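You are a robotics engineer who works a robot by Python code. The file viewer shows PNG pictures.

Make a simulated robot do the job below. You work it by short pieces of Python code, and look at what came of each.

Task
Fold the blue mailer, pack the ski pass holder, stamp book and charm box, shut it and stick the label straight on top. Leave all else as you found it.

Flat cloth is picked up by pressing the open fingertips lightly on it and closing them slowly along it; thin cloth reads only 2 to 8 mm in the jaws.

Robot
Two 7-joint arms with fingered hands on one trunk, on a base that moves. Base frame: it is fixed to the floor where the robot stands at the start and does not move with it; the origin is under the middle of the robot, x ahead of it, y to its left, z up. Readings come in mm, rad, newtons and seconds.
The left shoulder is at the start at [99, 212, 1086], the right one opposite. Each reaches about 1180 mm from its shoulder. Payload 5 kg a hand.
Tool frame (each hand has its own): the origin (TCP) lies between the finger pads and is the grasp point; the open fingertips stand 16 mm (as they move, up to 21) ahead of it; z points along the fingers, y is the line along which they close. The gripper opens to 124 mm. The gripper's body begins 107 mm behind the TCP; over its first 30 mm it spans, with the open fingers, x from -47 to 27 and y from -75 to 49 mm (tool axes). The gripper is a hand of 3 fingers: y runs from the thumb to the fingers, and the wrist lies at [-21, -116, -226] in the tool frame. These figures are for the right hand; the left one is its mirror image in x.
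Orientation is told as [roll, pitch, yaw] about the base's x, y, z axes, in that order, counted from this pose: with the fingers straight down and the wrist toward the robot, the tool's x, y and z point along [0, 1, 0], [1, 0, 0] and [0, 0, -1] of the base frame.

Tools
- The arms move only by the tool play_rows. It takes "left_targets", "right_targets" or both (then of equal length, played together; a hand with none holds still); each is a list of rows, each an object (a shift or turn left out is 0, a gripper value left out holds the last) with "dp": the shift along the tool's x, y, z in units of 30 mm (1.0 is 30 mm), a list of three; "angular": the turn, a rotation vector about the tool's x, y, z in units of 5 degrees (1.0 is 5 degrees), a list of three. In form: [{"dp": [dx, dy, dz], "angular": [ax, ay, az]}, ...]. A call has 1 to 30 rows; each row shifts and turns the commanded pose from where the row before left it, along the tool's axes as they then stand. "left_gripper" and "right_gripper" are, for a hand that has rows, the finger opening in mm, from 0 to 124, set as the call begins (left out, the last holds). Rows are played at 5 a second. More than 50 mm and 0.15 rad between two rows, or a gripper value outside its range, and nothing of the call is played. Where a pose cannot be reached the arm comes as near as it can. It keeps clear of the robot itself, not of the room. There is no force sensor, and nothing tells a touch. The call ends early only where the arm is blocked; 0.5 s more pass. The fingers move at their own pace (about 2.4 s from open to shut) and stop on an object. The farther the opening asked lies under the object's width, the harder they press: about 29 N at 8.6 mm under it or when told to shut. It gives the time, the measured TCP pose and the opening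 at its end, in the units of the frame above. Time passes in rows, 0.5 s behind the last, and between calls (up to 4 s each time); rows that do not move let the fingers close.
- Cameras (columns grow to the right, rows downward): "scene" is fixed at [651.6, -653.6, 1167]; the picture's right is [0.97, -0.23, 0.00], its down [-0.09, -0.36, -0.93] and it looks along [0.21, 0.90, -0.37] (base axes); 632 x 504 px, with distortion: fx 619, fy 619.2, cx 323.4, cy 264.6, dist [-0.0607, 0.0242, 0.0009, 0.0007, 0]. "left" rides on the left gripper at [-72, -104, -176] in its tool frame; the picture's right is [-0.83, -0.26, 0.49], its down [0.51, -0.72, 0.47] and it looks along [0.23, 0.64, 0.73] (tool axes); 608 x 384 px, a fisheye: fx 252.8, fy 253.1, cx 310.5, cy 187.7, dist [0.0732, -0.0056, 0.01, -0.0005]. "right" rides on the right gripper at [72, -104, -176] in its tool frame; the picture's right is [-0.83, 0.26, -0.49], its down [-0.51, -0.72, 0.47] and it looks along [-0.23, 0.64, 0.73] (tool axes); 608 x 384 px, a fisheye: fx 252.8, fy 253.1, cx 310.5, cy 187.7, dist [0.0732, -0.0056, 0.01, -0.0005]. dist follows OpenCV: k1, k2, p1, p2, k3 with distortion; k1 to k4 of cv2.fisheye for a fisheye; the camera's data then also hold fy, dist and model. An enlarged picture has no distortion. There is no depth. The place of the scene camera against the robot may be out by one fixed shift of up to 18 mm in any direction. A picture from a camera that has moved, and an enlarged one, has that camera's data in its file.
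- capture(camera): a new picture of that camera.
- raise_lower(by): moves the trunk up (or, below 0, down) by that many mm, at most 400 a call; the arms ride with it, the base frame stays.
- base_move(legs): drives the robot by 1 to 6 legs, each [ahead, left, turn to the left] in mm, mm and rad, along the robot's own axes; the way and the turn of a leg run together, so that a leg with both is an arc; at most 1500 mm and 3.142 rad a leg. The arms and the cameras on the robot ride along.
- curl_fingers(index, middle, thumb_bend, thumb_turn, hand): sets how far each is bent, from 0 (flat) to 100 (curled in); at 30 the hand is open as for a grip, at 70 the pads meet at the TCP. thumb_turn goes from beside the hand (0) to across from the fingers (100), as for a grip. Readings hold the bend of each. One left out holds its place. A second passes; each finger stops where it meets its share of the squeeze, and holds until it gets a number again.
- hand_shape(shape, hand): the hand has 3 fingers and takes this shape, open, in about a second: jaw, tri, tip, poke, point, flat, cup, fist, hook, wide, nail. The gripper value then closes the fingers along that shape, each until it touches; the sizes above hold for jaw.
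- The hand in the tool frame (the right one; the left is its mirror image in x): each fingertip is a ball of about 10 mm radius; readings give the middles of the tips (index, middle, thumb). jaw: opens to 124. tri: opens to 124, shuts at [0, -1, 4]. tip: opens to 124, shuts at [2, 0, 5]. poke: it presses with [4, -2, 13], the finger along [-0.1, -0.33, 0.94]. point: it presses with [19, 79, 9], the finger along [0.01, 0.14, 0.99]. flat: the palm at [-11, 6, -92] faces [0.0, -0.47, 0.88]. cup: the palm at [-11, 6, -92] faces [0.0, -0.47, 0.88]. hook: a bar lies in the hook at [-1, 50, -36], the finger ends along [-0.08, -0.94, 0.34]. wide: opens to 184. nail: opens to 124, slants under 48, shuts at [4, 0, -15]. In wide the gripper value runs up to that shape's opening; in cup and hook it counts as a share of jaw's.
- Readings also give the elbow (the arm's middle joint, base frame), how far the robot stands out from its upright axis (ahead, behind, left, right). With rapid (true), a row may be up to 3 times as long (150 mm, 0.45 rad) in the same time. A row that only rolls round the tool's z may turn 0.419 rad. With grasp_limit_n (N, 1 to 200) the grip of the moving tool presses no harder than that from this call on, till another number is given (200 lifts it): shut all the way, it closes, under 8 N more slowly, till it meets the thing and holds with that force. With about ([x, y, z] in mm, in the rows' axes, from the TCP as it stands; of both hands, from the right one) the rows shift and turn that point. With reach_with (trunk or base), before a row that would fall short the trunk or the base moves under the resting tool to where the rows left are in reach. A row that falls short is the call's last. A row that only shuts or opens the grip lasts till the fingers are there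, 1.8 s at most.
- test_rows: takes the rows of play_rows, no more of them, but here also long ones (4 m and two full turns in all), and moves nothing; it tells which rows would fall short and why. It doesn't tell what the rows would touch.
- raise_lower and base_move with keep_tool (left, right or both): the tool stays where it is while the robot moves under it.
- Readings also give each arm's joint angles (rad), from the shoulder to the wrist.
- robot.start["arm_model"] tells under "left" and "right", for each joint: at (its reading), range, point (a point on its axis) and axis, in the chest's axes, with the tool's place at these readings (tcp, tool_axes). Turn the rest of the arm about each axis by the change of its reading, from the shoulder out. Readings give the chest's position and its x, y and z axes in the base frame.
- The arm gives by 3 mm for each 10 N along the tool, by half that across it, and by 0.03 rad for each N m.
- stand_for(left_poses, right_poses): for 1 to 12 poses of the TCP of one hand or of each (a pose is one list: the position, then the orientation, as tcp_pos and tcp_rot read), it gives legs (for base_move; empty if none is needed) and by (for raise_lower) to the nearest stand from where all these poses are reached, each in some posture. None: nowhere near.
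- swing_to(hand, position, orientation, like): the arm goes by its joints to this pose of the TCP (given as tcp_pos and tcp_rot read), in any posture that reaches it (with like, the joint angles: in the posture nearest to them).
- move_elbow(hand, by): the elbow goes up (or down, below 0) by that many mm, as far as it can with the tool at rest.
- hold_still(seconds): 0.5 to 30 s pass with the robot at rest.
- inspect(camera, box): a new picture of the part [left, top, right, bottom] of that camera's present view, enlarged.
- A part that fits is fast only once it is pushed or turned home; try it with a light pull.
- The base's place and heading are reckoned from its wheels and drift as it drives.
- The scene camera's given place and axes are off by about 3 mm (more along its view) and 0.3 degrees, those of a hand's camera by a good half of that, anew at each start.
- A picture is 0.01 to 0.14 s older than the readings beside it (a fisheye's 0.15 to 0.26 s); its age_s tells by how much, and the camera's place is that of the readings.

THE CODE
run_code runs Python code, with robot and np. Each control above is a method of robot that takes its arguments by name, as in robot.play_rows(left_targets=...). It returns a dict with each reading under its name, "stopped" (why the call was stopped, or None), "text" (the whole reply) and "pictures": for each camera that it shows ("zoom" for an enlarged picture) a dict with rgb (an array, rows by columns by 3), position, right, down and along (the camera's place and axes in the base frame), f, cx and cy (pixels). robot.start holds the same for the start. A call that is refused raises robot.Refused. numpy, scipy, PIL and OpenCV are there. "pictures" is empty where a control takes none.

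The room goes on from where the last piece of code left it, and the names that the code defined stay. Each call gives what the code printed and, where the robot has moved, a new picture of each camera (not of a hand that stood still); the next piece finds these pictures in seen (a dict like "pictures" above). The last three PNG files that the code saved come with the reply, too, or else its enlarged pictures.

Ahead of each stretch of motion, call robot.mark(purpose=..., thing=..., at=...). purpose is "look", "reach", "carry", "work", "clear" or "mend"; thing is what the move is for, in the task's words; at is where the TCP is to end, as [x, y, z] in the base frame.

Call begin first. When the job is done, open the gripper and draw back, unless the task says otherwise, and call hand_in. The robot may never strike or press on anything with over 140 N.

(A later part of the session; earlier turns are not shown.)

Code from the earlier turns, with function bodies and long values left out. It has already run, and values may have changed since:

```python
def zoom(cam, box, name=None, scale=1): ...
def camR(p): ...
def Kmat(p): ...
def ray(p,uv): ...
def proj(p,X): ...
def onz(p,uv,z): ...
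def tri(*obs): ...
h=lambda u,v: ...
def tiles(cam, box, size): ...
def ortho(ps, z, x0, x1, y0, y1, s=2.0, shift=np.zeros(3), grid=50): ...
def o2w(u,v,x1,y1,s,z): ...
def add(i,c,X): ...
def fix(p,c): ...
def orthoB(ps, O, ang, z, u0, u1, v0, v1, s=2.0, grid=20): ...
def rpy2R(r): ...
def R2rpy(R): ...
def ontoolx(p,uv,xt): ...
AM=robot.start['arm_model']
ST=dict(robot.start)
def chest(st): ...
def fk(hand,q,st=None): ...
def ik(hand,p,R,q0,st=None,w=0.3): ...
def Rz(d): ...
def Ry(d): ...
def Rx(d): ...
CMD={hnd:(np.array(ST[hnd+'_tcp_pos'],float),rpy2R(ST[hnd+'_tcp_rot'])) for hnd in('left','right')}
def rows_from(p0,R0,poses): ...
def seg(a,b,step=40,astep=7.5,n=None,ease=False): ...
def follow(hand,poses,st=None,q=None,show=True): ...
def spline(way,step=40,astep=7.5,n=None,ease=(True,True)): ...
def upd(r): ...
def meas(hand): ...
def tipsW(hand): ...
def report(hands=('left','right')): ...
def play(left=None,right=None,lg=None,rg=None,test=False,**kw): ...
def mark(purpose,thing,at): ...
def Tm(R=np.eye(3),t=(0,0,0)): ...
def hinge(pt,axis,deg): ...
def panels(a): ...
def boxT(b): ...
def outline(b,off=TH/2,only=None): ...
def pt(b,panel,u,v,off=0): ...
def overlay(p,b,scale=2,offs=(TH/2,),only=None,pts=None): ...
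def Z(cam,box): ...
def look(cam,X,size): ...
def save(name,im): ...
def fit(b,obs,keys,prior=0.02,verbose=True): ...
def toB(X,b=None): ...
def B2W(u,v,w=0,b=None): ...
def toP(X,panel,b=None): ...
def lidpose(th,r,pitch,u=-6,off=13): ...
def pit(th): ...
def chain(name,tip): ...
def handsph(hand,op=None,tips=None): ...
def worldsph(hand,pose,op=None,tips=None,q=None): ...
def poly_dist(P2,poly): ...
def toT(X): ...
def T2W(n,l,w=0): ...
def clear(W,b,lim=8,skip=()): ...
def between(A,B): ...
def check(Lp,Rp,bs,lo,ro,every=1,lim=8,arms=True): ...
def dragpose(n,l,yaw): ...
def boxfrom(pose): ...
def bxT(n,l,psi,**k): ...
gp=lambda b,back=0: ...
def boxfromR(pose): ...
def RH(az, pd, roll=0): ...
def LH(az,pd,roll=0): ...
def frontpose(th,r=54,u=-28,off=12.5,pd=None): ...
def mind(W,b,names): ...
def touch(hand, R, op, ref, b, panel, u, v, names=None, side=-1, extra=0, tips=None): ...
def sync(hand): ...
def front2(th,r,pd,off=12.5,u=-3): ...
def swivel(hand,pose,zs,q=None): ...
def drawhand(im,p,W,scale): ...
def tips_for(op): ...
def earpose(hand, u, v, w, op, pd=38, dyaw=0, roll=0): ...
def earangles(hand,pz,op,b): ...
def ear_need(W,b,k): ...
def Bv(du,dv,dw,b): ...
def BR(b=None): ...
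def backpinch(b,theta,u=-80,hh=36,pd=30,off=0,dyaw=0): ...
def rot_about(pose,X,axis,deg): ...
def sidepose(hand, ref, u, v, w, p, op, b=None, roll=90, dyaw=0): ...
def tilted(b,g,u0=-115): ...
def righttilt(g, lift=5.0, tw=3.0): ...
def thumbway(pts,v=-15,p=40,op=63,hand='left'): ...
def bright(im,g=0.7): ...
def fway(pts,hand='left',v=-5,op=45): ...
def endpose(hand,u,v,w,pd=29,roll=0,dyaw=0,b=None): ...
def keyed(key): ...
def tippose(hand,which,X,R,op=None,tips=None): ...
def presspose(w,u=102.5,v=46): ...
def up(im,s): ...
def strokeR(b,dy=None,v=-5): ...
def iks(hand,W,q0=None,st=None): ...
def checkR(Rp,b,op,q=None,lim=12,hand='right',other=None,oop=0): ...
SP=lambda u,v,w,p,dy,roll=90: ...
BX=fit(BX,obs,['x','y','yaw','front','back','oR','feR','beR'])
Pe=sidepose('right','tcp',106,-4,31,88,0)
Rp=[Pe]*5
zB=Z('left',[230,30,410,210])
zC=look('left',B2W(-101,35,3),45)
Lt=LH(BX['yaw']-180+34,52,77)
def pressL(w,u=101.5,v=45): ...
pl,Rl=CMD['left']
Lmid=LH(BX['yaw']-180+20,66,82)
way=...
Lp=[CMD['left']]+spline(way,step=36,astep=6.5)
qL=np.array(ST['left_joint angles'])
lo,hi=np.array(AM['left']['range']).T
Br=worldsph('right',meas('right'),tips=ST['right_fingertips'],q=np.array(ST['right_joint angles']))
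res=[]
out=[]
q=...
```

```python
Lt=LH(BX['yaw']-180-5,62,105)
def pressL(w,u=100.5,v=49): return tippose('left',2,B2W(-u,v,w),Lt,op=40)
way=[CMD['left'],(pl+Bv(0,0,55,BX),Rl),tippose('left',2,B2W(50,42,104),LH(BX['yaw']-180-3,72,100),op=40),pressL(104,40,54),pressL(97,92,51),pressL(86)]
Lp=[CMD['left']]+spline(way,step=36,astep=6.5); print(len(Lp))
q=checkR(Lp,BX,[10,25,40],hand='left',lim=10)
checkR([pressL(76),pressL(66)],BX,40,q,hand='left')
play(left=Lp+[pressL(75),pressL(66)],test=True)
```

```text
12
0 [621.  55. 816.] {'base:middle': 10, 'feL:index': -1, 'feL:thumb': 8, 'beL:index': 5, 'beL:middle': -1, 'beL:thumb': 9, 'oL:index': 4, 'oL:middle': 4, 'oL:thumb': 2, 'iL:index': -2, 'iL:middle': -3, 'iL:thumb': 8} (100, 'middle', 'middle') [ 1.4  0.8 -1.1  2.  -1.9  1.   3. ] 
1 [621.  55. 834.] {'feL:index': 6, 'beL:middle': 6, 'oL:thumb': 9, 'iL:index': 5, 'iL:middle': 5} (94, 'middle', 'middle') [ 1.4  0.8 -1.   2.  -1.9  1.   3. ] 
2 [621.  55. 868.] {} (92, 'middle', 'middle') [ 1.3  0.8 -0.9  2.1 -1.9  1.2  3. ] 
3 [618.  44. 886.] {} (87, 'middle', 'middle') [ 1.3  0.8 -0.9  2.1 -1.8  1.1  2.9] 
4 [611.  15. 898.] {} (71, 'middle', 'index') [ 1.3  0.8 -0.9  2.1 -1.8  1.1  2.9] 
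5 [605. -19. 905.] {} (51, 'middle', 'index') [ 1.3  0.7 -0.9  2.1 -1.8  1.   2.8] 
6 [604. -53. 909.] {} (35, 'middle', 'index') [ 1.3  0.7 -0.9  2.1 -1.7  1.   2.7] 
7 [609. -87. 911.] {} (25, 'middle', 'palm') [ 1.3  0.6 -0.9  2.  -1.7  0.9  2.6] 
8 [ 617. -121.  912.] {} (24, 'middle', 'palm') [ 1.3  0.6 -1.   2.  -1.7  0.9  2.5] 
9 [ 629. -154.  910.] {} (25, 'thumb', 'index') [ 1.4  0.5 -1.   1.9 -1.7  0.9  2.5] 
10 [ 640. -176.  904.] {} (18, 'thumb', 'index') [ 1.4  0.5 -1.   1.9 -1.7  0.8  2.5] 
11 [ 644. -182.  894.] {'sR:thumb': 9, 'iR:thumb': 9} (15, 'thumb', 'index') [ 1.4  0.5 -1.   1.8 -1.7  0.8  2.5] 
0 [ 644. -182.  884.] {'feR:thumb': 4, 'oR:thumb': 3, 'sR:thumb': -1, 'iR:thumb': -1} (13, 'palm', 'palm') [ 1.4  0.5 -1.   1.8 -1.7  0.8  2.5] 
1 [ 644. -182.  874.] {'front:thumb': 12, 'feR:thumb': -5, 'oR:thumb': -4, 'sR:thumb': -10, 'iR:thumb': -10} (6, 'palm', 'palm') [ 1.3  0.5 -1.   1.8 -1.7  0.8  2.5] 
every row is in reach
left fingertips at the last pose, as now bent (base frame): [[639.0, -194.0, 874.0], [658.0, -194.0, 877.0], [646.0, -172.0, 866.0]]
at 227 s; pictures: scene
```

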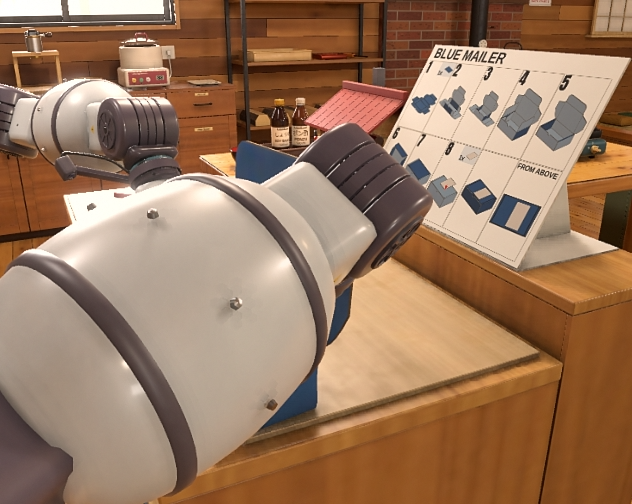

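```python
Pe=sidepose('right','tcp',106,-4,28.5,88,0)
mark('reach','blue mailer: top of the right side wall',Lp[-1][0])
r=play(left=Lp,right=[Pe],lg=40)
report()
print([toB(x,BX) for x in tipsW('right')], [toB(x,BX) for x in tipsW('left')])
zB=look('left',B2W(-101,20,40),130); save('b.png',overlay(zB,BX,2,only=['base','front','oR','sR']))
zC=look('right',B2W(-104,50,66),100); save('c.png',overlay(zC,BX,2,only=['front','oR','sR'],pts=tipsW('left')))
```

```text
left tcp [ 642.6 -180.5  893.8] err [-1.7  1.1 -0.2] roterr [ 0. -0.  0.] open 38.5 wide bend [57.0, 57.0, 58.0, 100.0] 
   tips [[-7.8, 30.2, 5.2], [15.2, 28.1, 5.2], [0.1, -30.8, 3.9]] elbow [414.1, 383.7, 918.5] q [1.323, 0.431, -0.969, 1.838, -1.73, 0.876, 2.506]
right tcp [ 696.4 -142.9  826.5] err [0.9 1.  2.3] roterr [ 0.2 -0.  -0.1] open 11.3 wide bend [68.0, 69.0, 67.0, 100.0] 
   tips [[7.3, 12.8, 5.1], [-14.7, 14.0, 3.7], [0.6, -11.1, 1.0]] elbow [389.6, -490.3, 976.0] q [1.382, 0.675, -0.85, 1.573, 1.681, -1.546, -1.215]
t 230.0 stopped None chest [59.6, 0.1, 1219.8]
[array([[-92.6,   4.1,  32.1]]), array([[-91.5, -17.9,  33.6]]), array([[-116.6,   -2.6,   35.3]])] [array([[-147.5,   77.8,  112.1]]), array([[-152.9,   55.4,  114. ]]), array([[-98.9,  50.1,  86.6]])]
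at 230 s; pictures: scene, left, b.png, c.png
```

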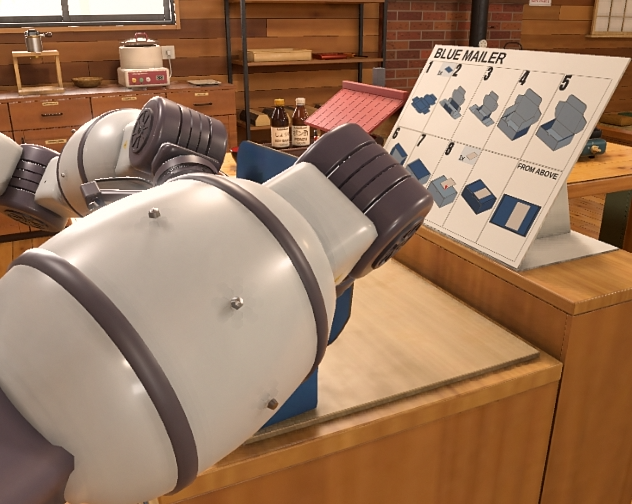

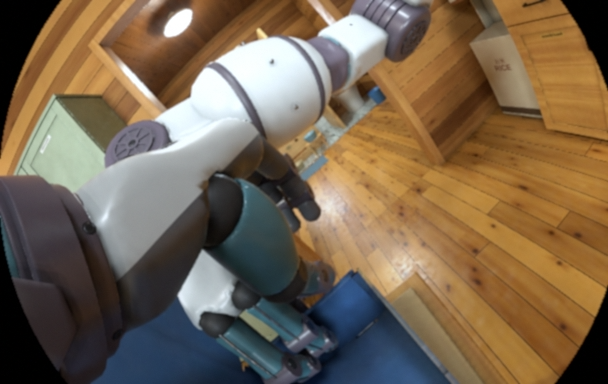

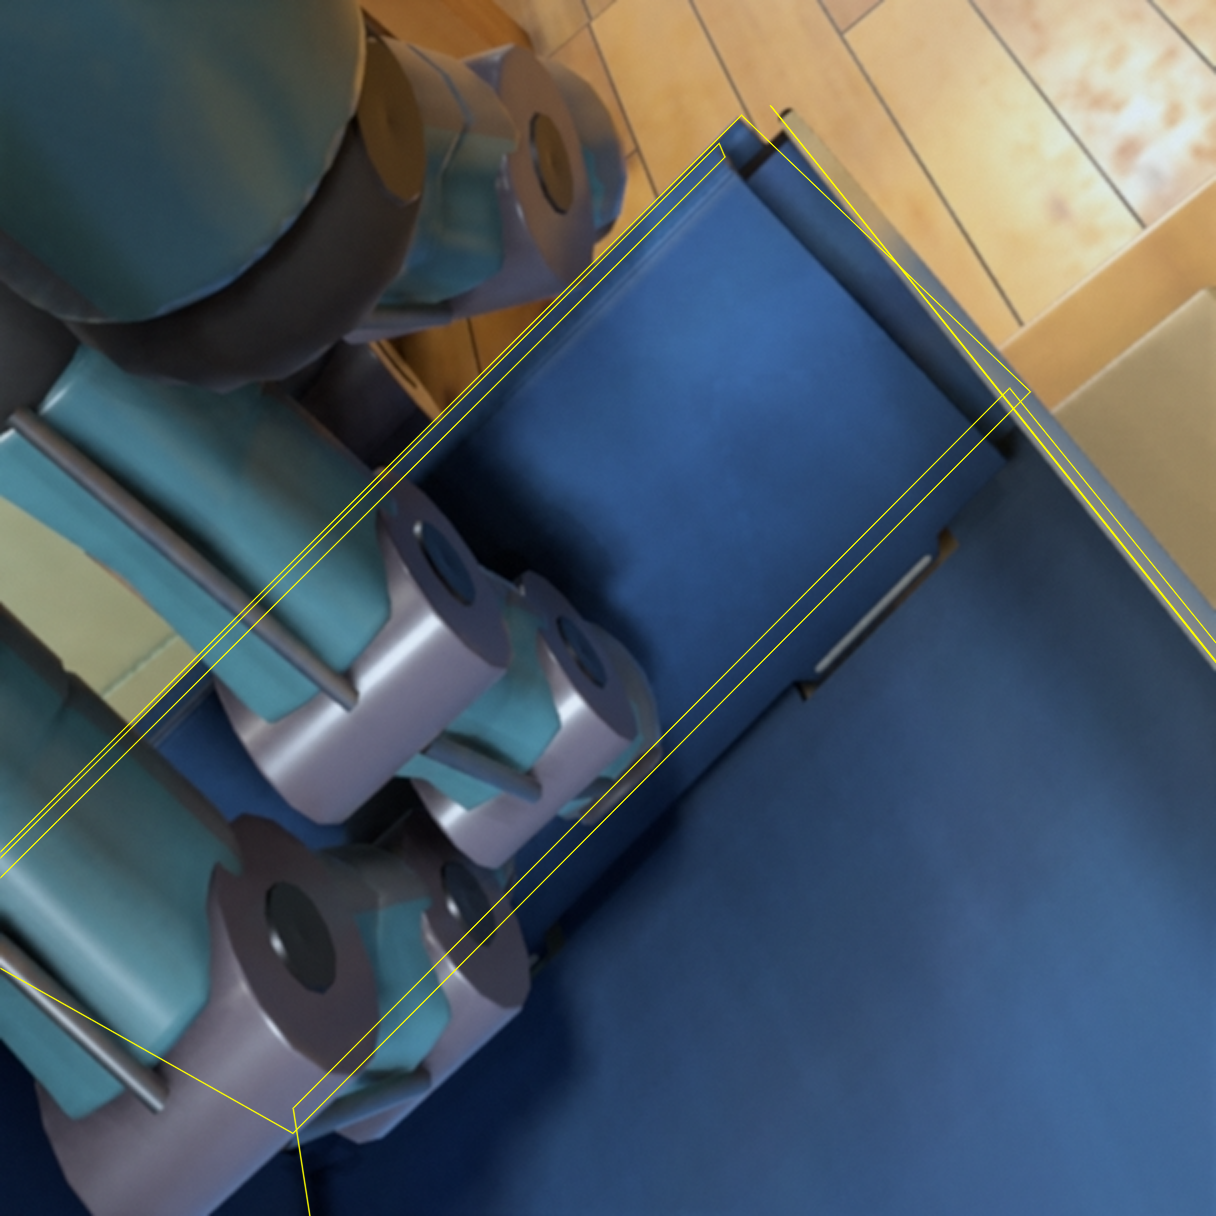

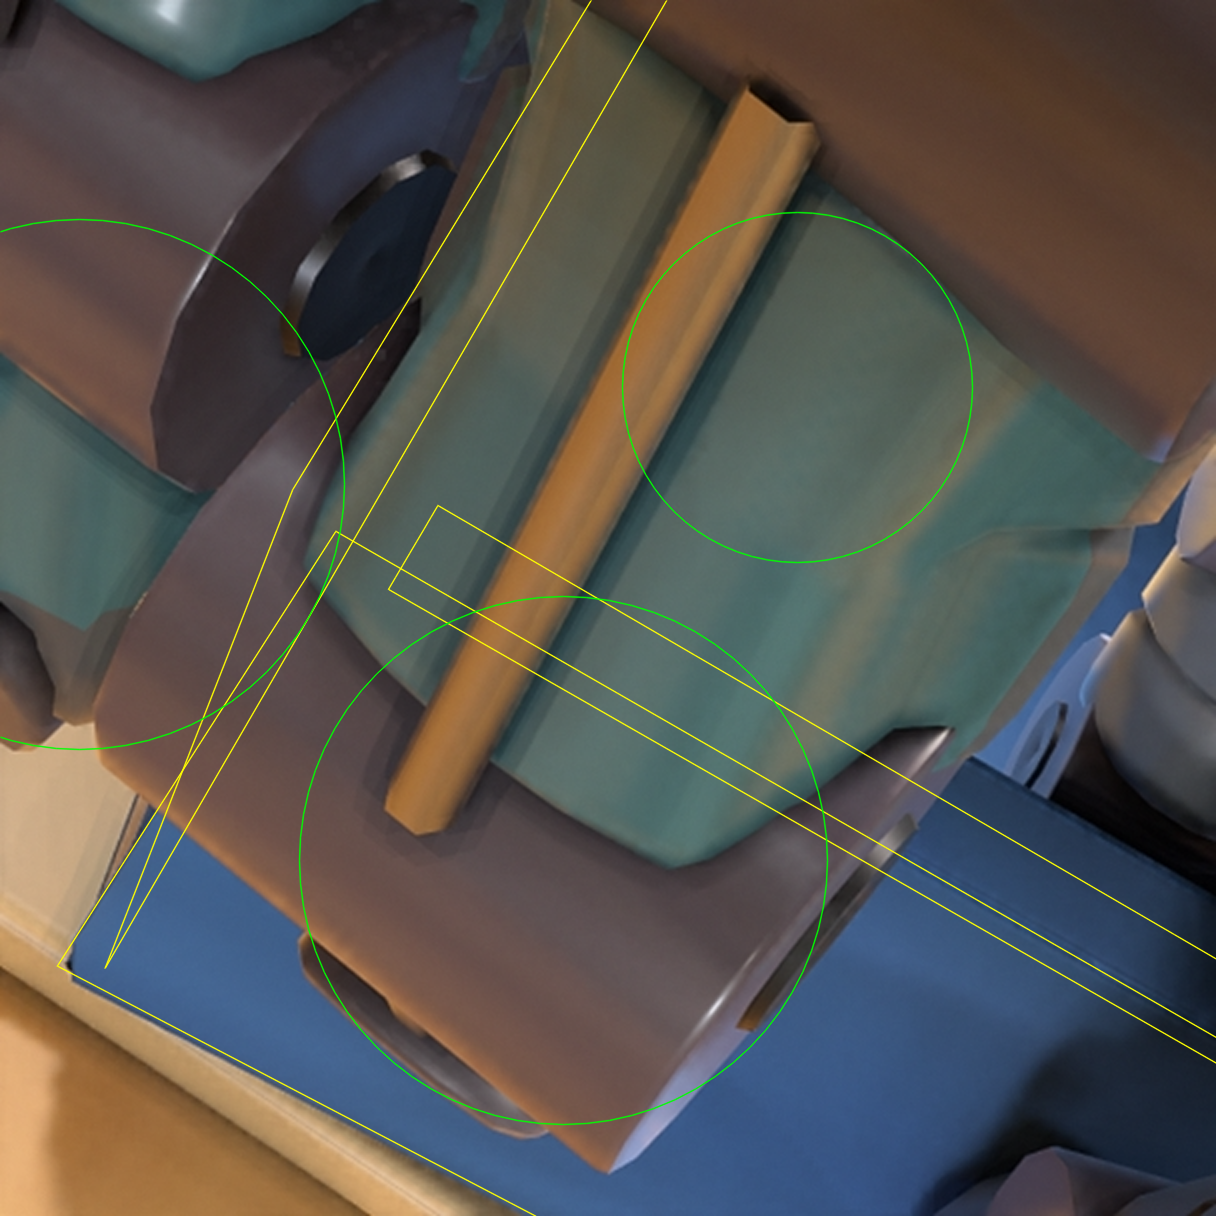

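```python
mark('work','blue mailer: press the right inner wall down into its slots',pressL(65,101.5)[0])
r=play(right=[CMD['right']],rg=0,grasp_limit_n=8)
r=play(left=[pressL(w,101.5) for w in (82,78,74,71,68,66,65)])
report()
print([toB(x,BX) for x in tipsW('right')], [toB(x,BX) for x in tipsW('left')])
zB=look('left',B2W(-101,20,40),130); save('b.png',overlay(zB,BX,2,only=['front','oR']))
zC=look('left',B2W(-101,35,1),45); save('c.png',up(zC['rgb'],2))
```

```text
left tcp [ 645.2 -182.2  871.9] err [ 0.5  0.4 -1.1] roterr [ 0.2 -0.1  0.1] open 43.0 wide bend [57.0, 57.0, 55.0, 100.0] 
   tips [[-7.8, 30.2, 5.2], [15.2, 28.1, 5.2], [-0.7, -38.4, 5.8]] elbow [410.7, 383.7, 911.7] q [1.311, 0.433, -0.99, 1.817, -1.726, 0.852, 2.477]
right tcp [ 696.3 -143.4  827.4] err [0.8 0.5 3.2] roterr [ 0.1 -0.2 -0. ] open 10.4 wide bend [69.0, 68.0, 67.0, 100.0] 
   tips [[7.9, 12.1, 4.8], [-15.7, 15.6, 3.3], [-0.6, -13.5, 2.9]] elbow [392.0, -490.5, 973.4] q [1.384, 0.677, -0.85, 1.576, 1.679, -1.548, -1.215]
t 232.8 stopped None chest [60.3, -0.4, 1217.0]
[array([[-93.7,   5. ,  33.2]]), array([[-90.3, -18.6,  34.9]]), array([[-119.4,   -3.5,   34.2]])] [array([[-150. ,   75.9,   90.2]]), array([[-155.4,   53.5,   92. ]]), array([[-95.6,  46.5,  59.6]])]
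at 233 s; pictures: scene, left, b.png, c.png
```

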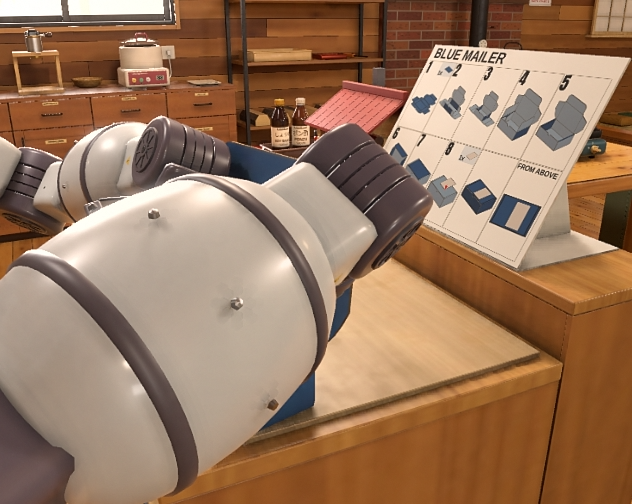

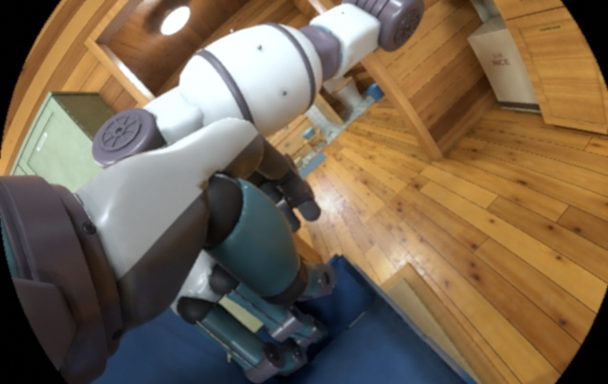

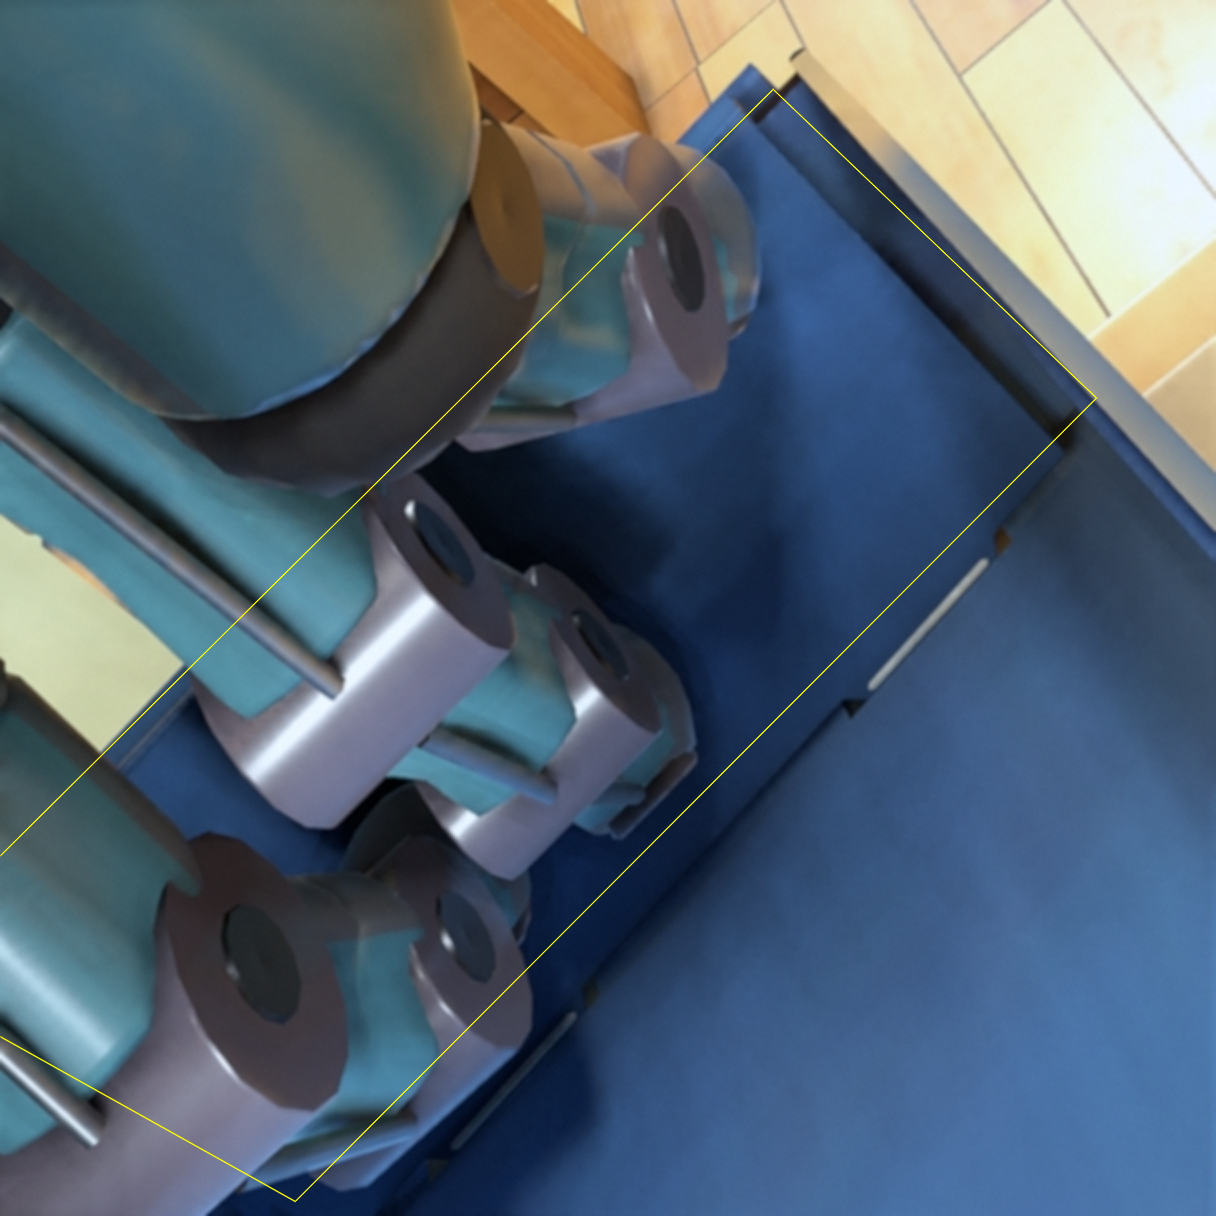

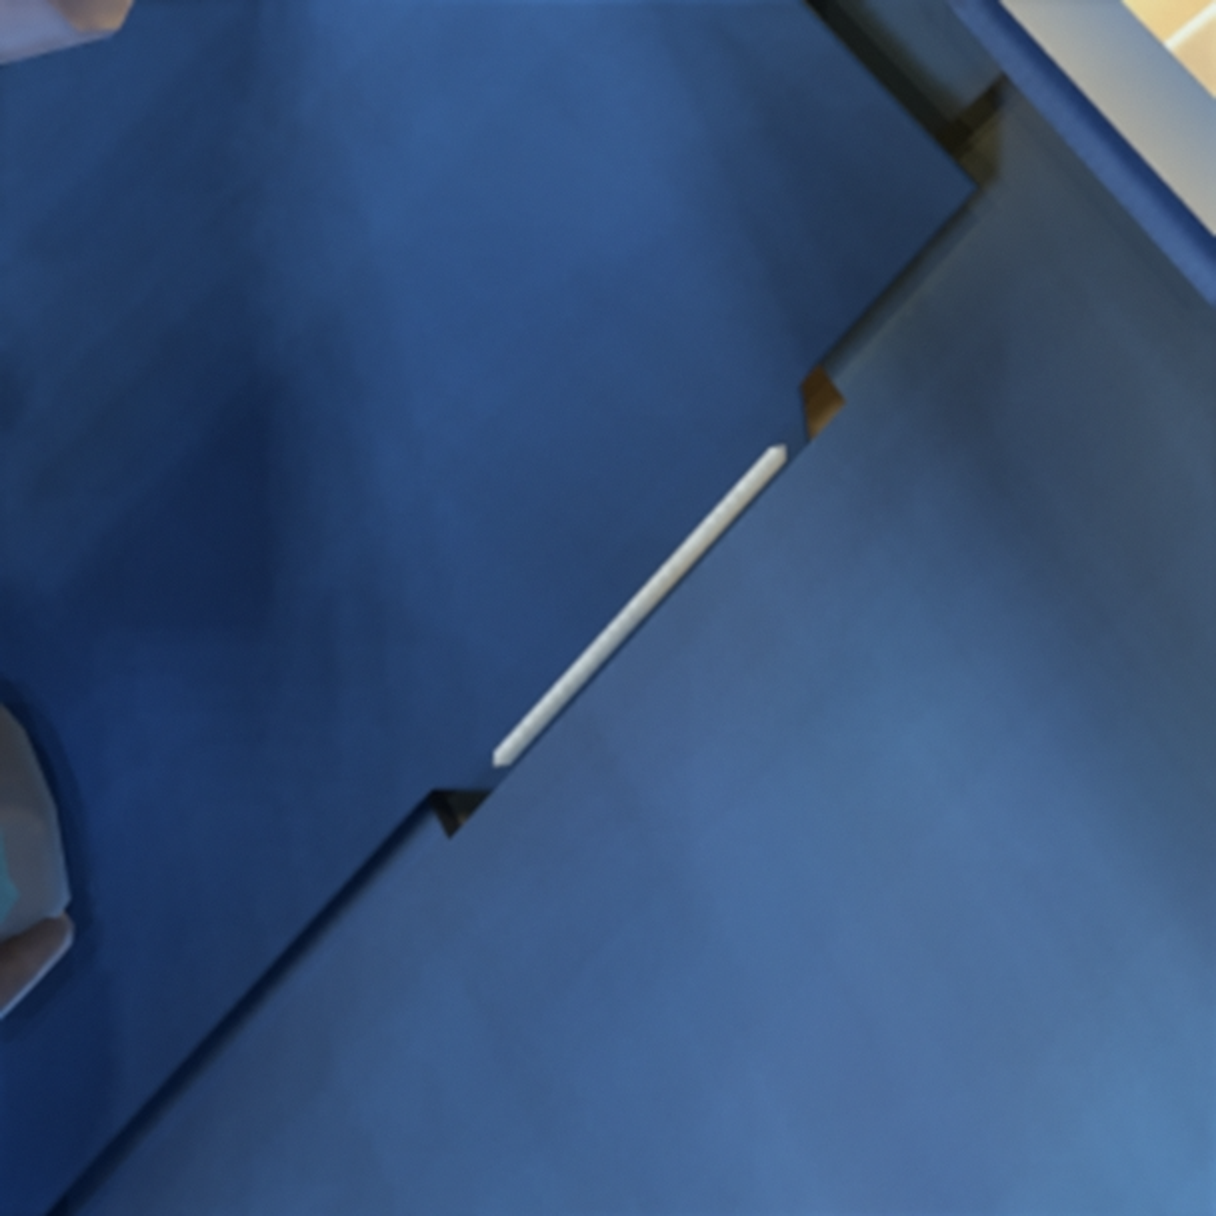

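```python
Lp=[pressL(67,96),pressL(75,93.5),pressL(84,97),pressL(85,103),pressL(81,105),pressL(77,105),pressL(74,104.6),pressL(71,104),pressL(68.5,103.4)]
mark('mend','blue mailer: press the right inner wall down into its slots',Lp[-1][0])
r=play(left=Lp)
report()
print([toB(x,BX) for x in tipsW('right')], [toB(x,BX) for x in tipsW('left')])
zB=look('left',B2W(-101,20,40),130); save('b.png',overlay(zB,BX,2,only=['front','oR']))
zC=look('left',B2W(-101,35,1),45); save('c.png',up(zC['rgb'],2))
```

```text
left tcp [ 645.2 -183.5  881.4] err [-0.1  0.9  4.9] roterr [ 0.3 -0.2  0.2] open 40.2 wide bend [57.0, 57.0, 58.0, 100.0] 
   tips [[-7.8, 30.2, 5.2], [15.2, 28.1, 5.2], [0.6, -26.5, 3.3]] elbow [413.2, 382.9, 911.3] q [1.318, 0.431, -0.983, 1.824, -1.733, 0.86, 2.492]
right tcp [ 696.1 -143.5  827.4] err [0.6 0.4 3.2] roterr [ 0.1 -0.2 -0. ] open 10.1 wide bend [69.0, 67.0, 67.0, 100.0] 
   tips [[9.0, 12.2, 5.5], [-15.7, 15.6, 3.3], [-0.6, -13.5, 2.9]] elbow [392.0, -490.5, 973.4] q [1.382, 0.677, -0.85, 1.574, 1.679, -1.548, -1.218]
t 235.2 stopped None chest [59.5, 1.4, 1220.0]
[array([[-93.6,   6.3,  32.5]]), array([[-90.3, -18.4,  34.9]]), array([[-119.4,   -3.3,   34.2]])] [array([[-151.3,   76.4,   99.6]]), array([[-156.6,   54. ,  101.5]]), array([[-105.9,   49.6,   76.9]])]
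at 235 s; pictures: scene, left, b.png, c.png
```

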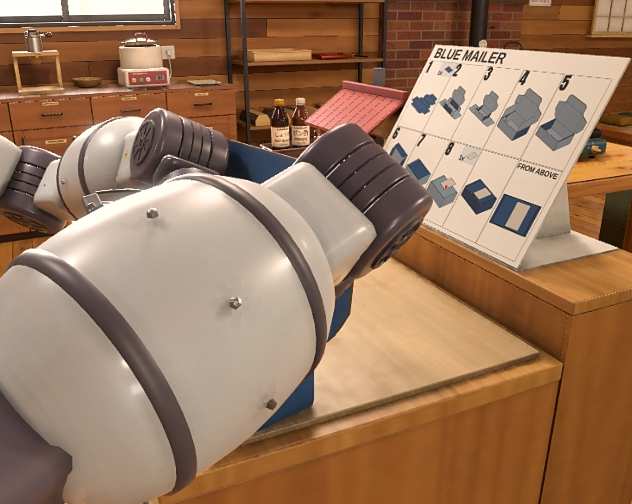

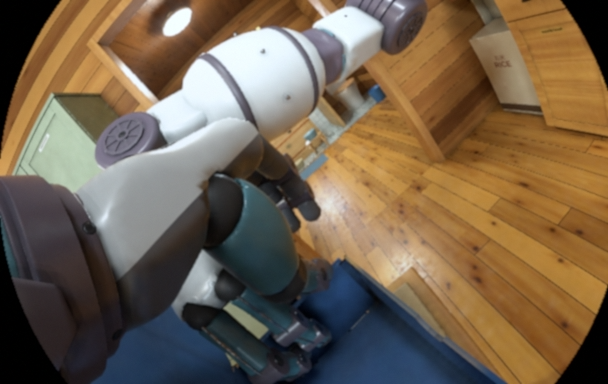

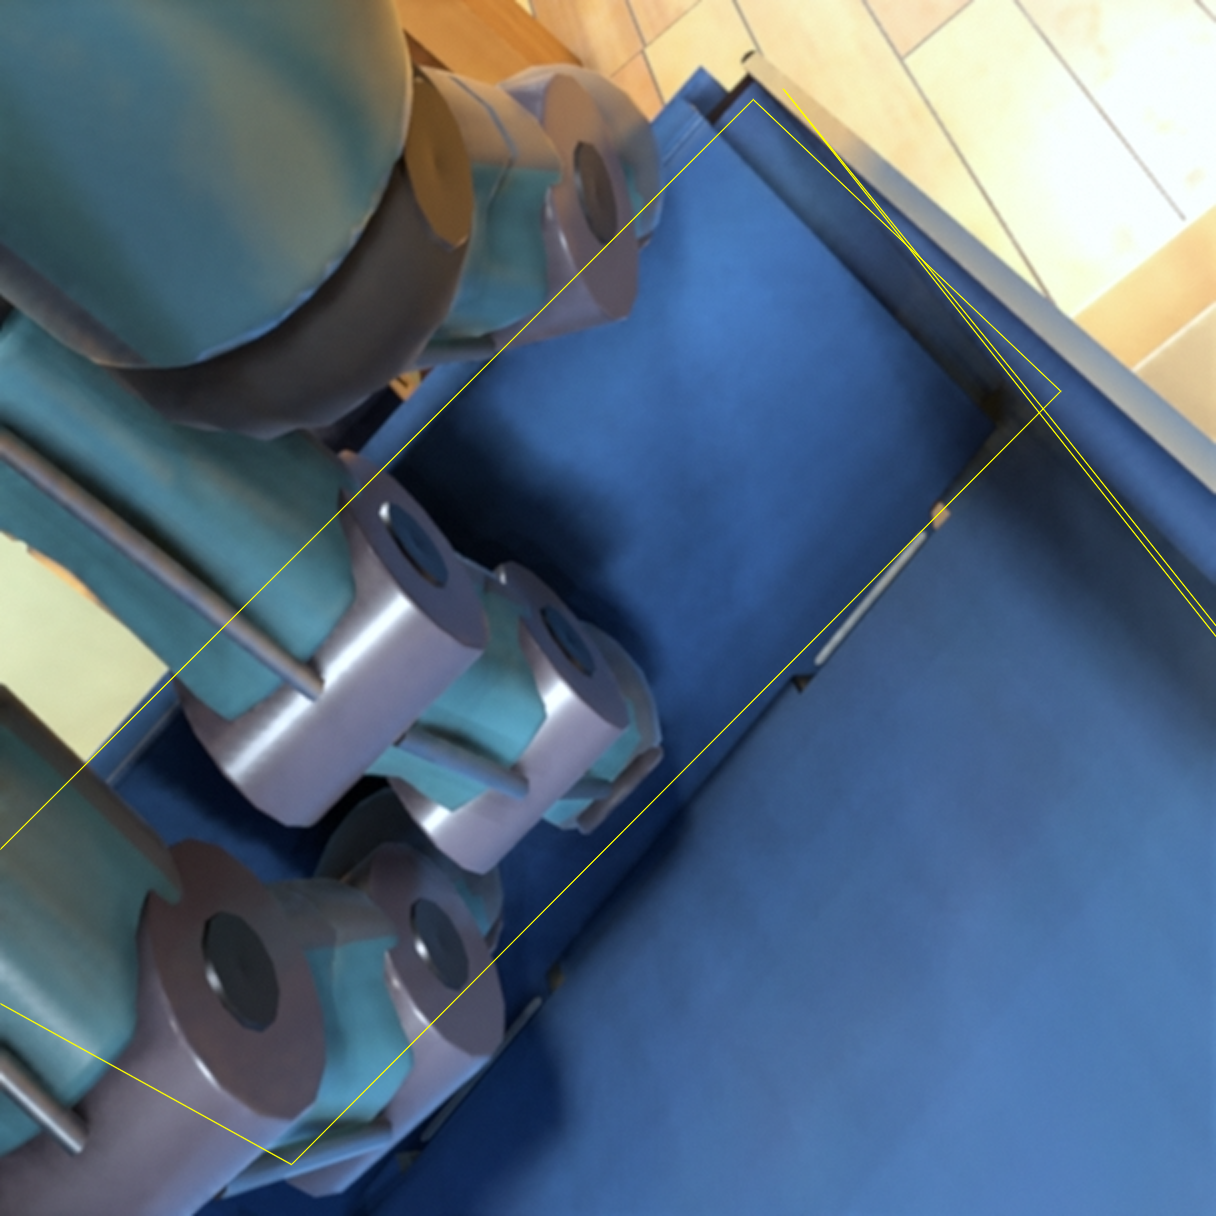

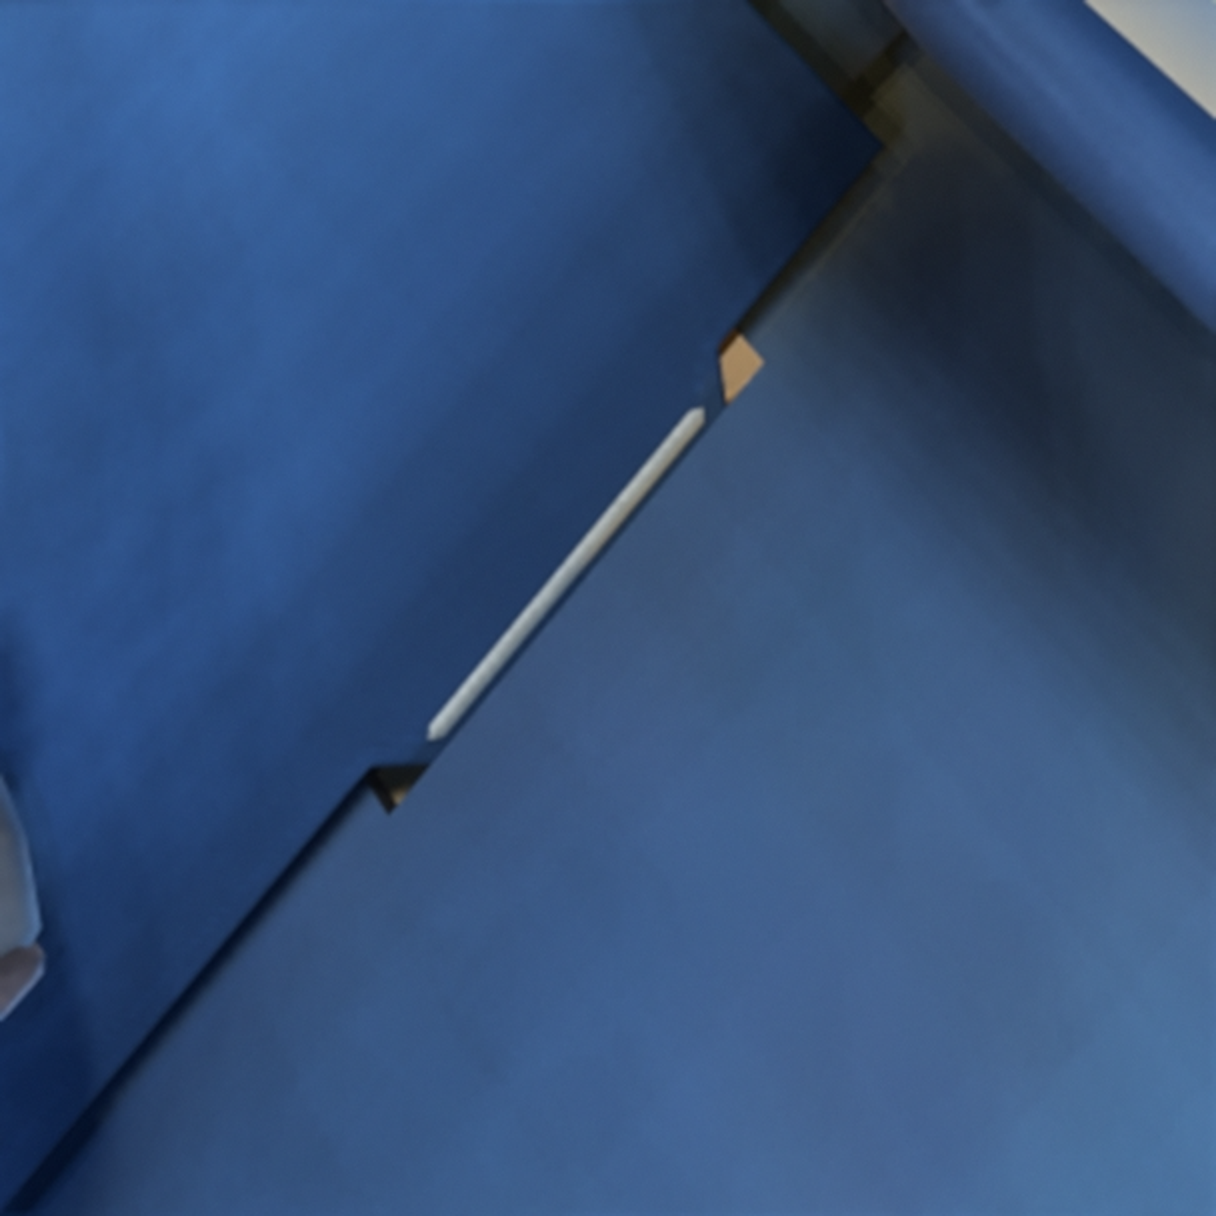

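```python
ps={c:fix(robot.capture(camera=c)['pictures'][c],c) for c in ('scene','left','right')}
save('a.png',overlay(ps['right'],BX,2,only=['base','front','oR','oL']))
zD=look('right',B2W(-60,50,30),190); save('b.png',overlay(zD,BX,2,only=['base','front','oR','oL']))
zE=Z('left',[300,220,470,384]); save('c.png',overlay(zE,BX,2,only=['base','front','oR','oL']))
print(toT(np.array([B2W(u,v,0) for u,v in[(108,66),(-108,66),(-108,-66),(108,-66)]])))
```

```text
[[   0.2  -46.2  791.2]
 [  25.8 -260.6  791.2]
 [ 156.9 -245.   791.2]
 [ 131.3  -30.5  791.2]]
at 235 s; pictures: a.png, b.png, c.png
```

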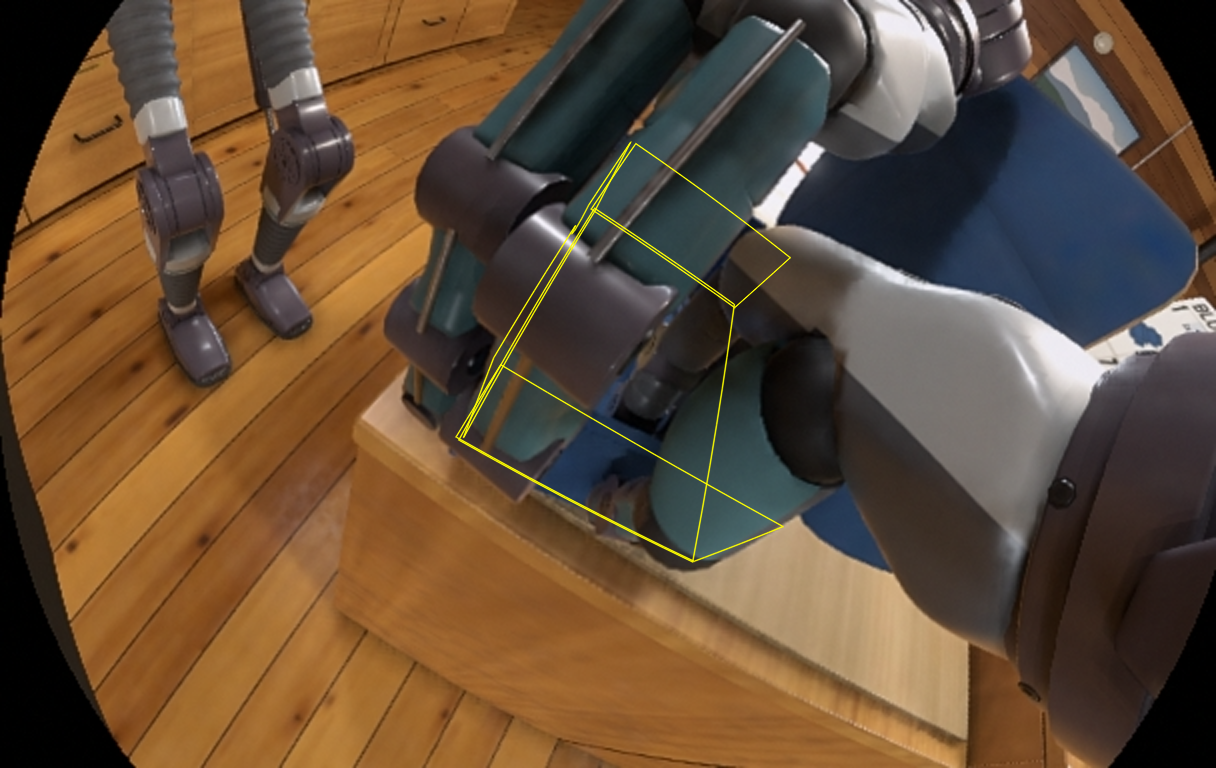

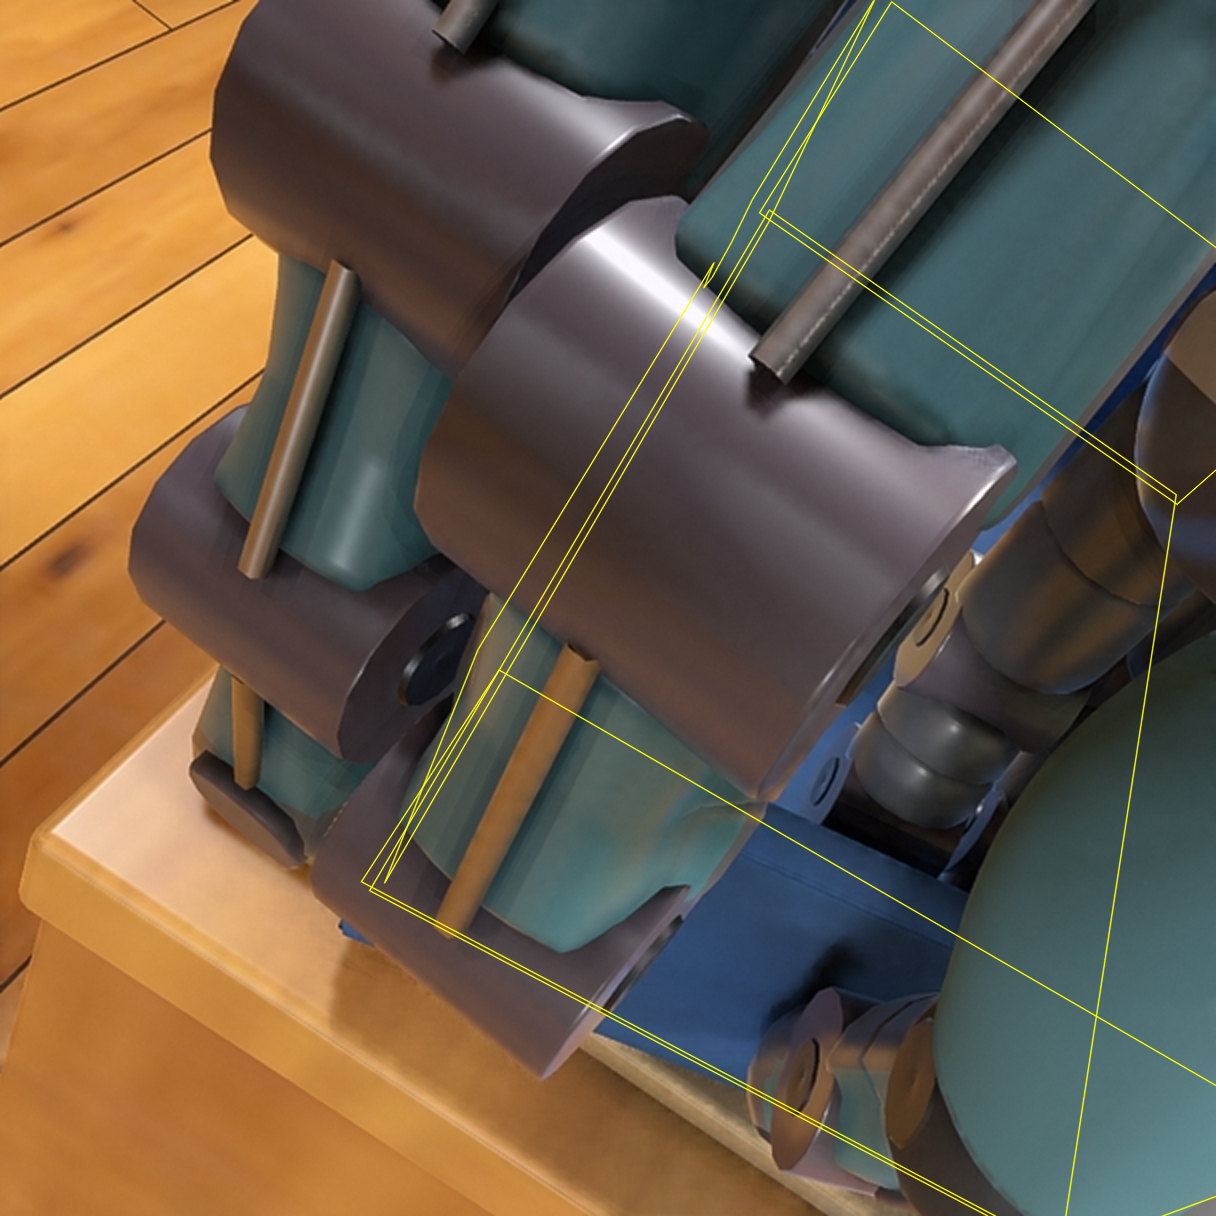

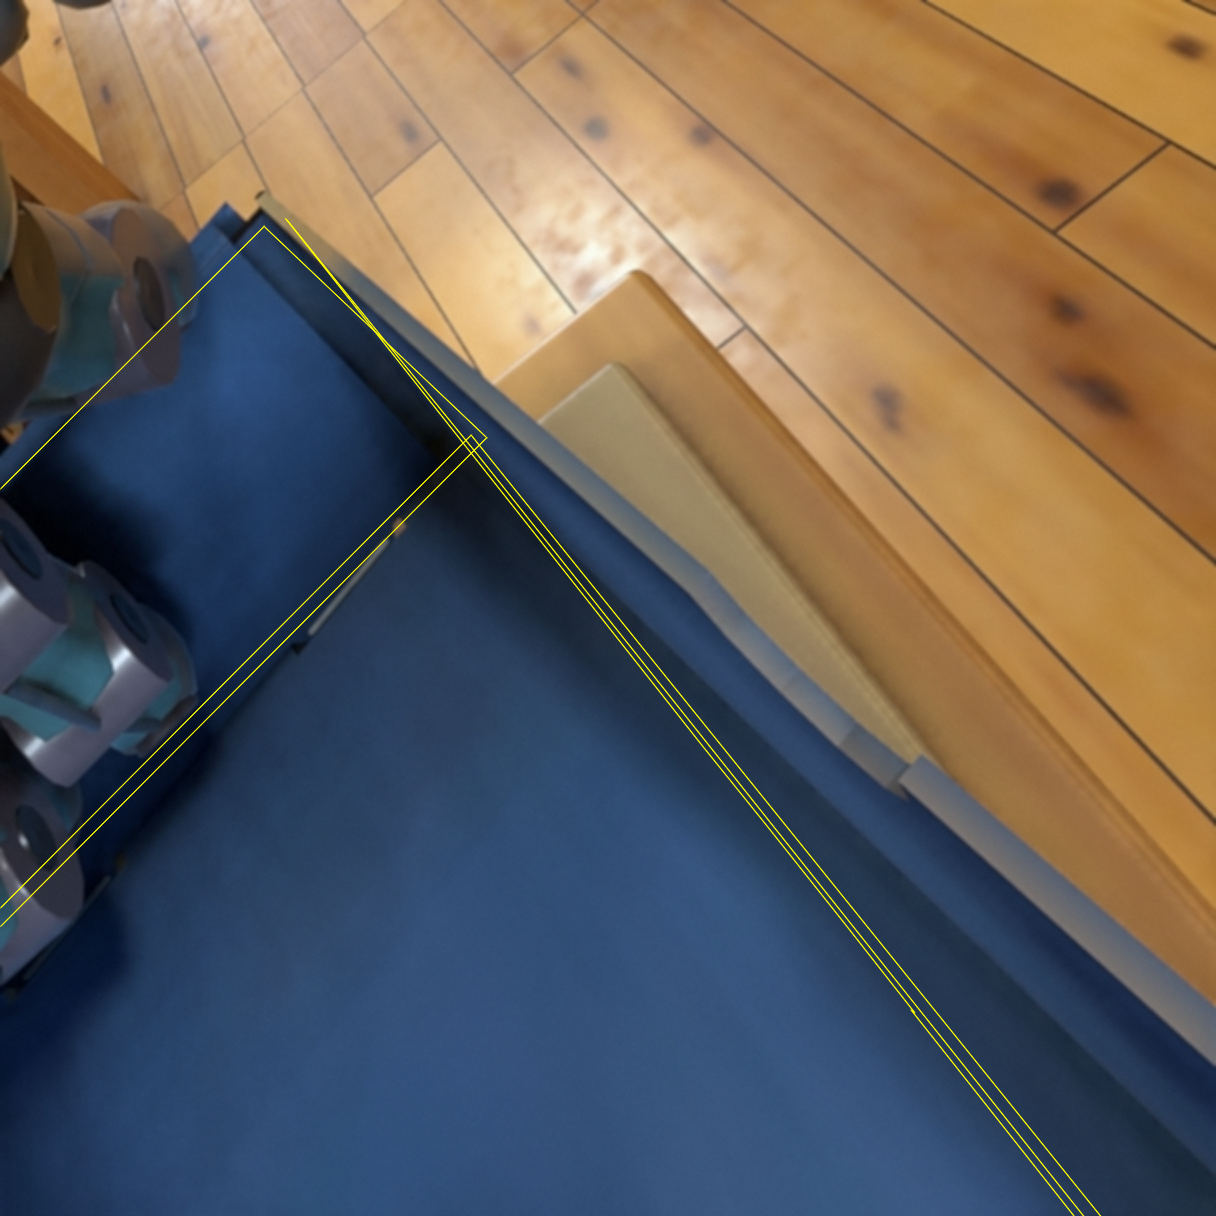

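```python
obs=[(zB,'front',-105,129,0,(748,60)),(zB,'oR',-171.5,67.7,1,(705,72)),(zB,'base',-99.3,49,1,(949,514)),(zB,'base',-99.3,21,1,(800,693)),(zB,'base',-99.3,-21,1,(565,981)),(zB,'base',-99.3,-49,1,(408,1168)),
(zE,'front',11,129,-1,(920,757)),(zE,'front',11,129,1,(899,779)),(zE,'front',-11,129,-1,(714,573)),(zC,'base',-99.3,49,1,(765,362)),(zC,'base',-99.3,21,1,(392,813))]
b4=fit(BX,obs,['x','y','yaw','front'],prior=0.02)
b5=fit(BX,obs,['x','y','z','yaw','rx','ry','front'],prior=0.05)
obs2=[(zC,'iR',-239,61,-1,(884,146)),(zC,'iR',-239,47.5,-1,(719,355)),(zC,'iR',-239,22.5,-1,(371,767)),(zB,'iR',-177.5,63.3,-1,(712,127))]
b6=fit(b4,obs2,['sR','iR'],prior=0.01)
print([toB(pt(b6,'iR',-239,v,-1.4),b6) for v in (47,22)], toB(tipsW('left')[2],b4),[toB(x,b4) for x in tipsW('right')])
save('b.png',overlay(zB,b6,2,offs=(-1.4,),only=['front','oR','iR','sR'])); save('c.png',overlay(zC,b6,2,offs=(-1.4,1.4),only=['iR','slotR1']))
print(toT(np.array([B2W(u,v,0,b4) for u,v in[(108,66),(-108,66),(-108,-66),(108,-66)]])))
```

```text
{'x': 647.3, 'y': -49.1, 'yaw': 117.0, 'front': 84.6} res [0.5 1.2 0.8 0.4 0.7 0.4 0.8 0.7 0.4 0.8 0.5]
{'x': 647.5, 'y': -47.6, 'z': 793.8, 'yaw': 116.4, 'rx': 0.1, 'ry': -1.0, 'front': 84.0} res [0.4 0.9 0.2 0.  0.5 0.6 0.2 0.2 0.4 0.2 0.1]
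{'sR': 87.7, 'iR': 91.8} res [0.3 0.2 0.8 0.7]
[array([[-100.1,   47. ,    2.3]]), array([[-100.1,   22. ,    2.3]])] [[-99.8  51.3  76.9]] [array([[-92.9,   6.9,  32.5]]), array([[-92.6, -18. ,  34.9]]), array([[-119.6,    0.5,   34.2]])]
[[ -22.   -58.4  791.2]
 [  29.6 -268.1  791.2]
 [ 157.8 -236.6  791.2]
 [ 106.1  -26.8  791.2]]
at 235 s; pictures: b.png, c.png
```

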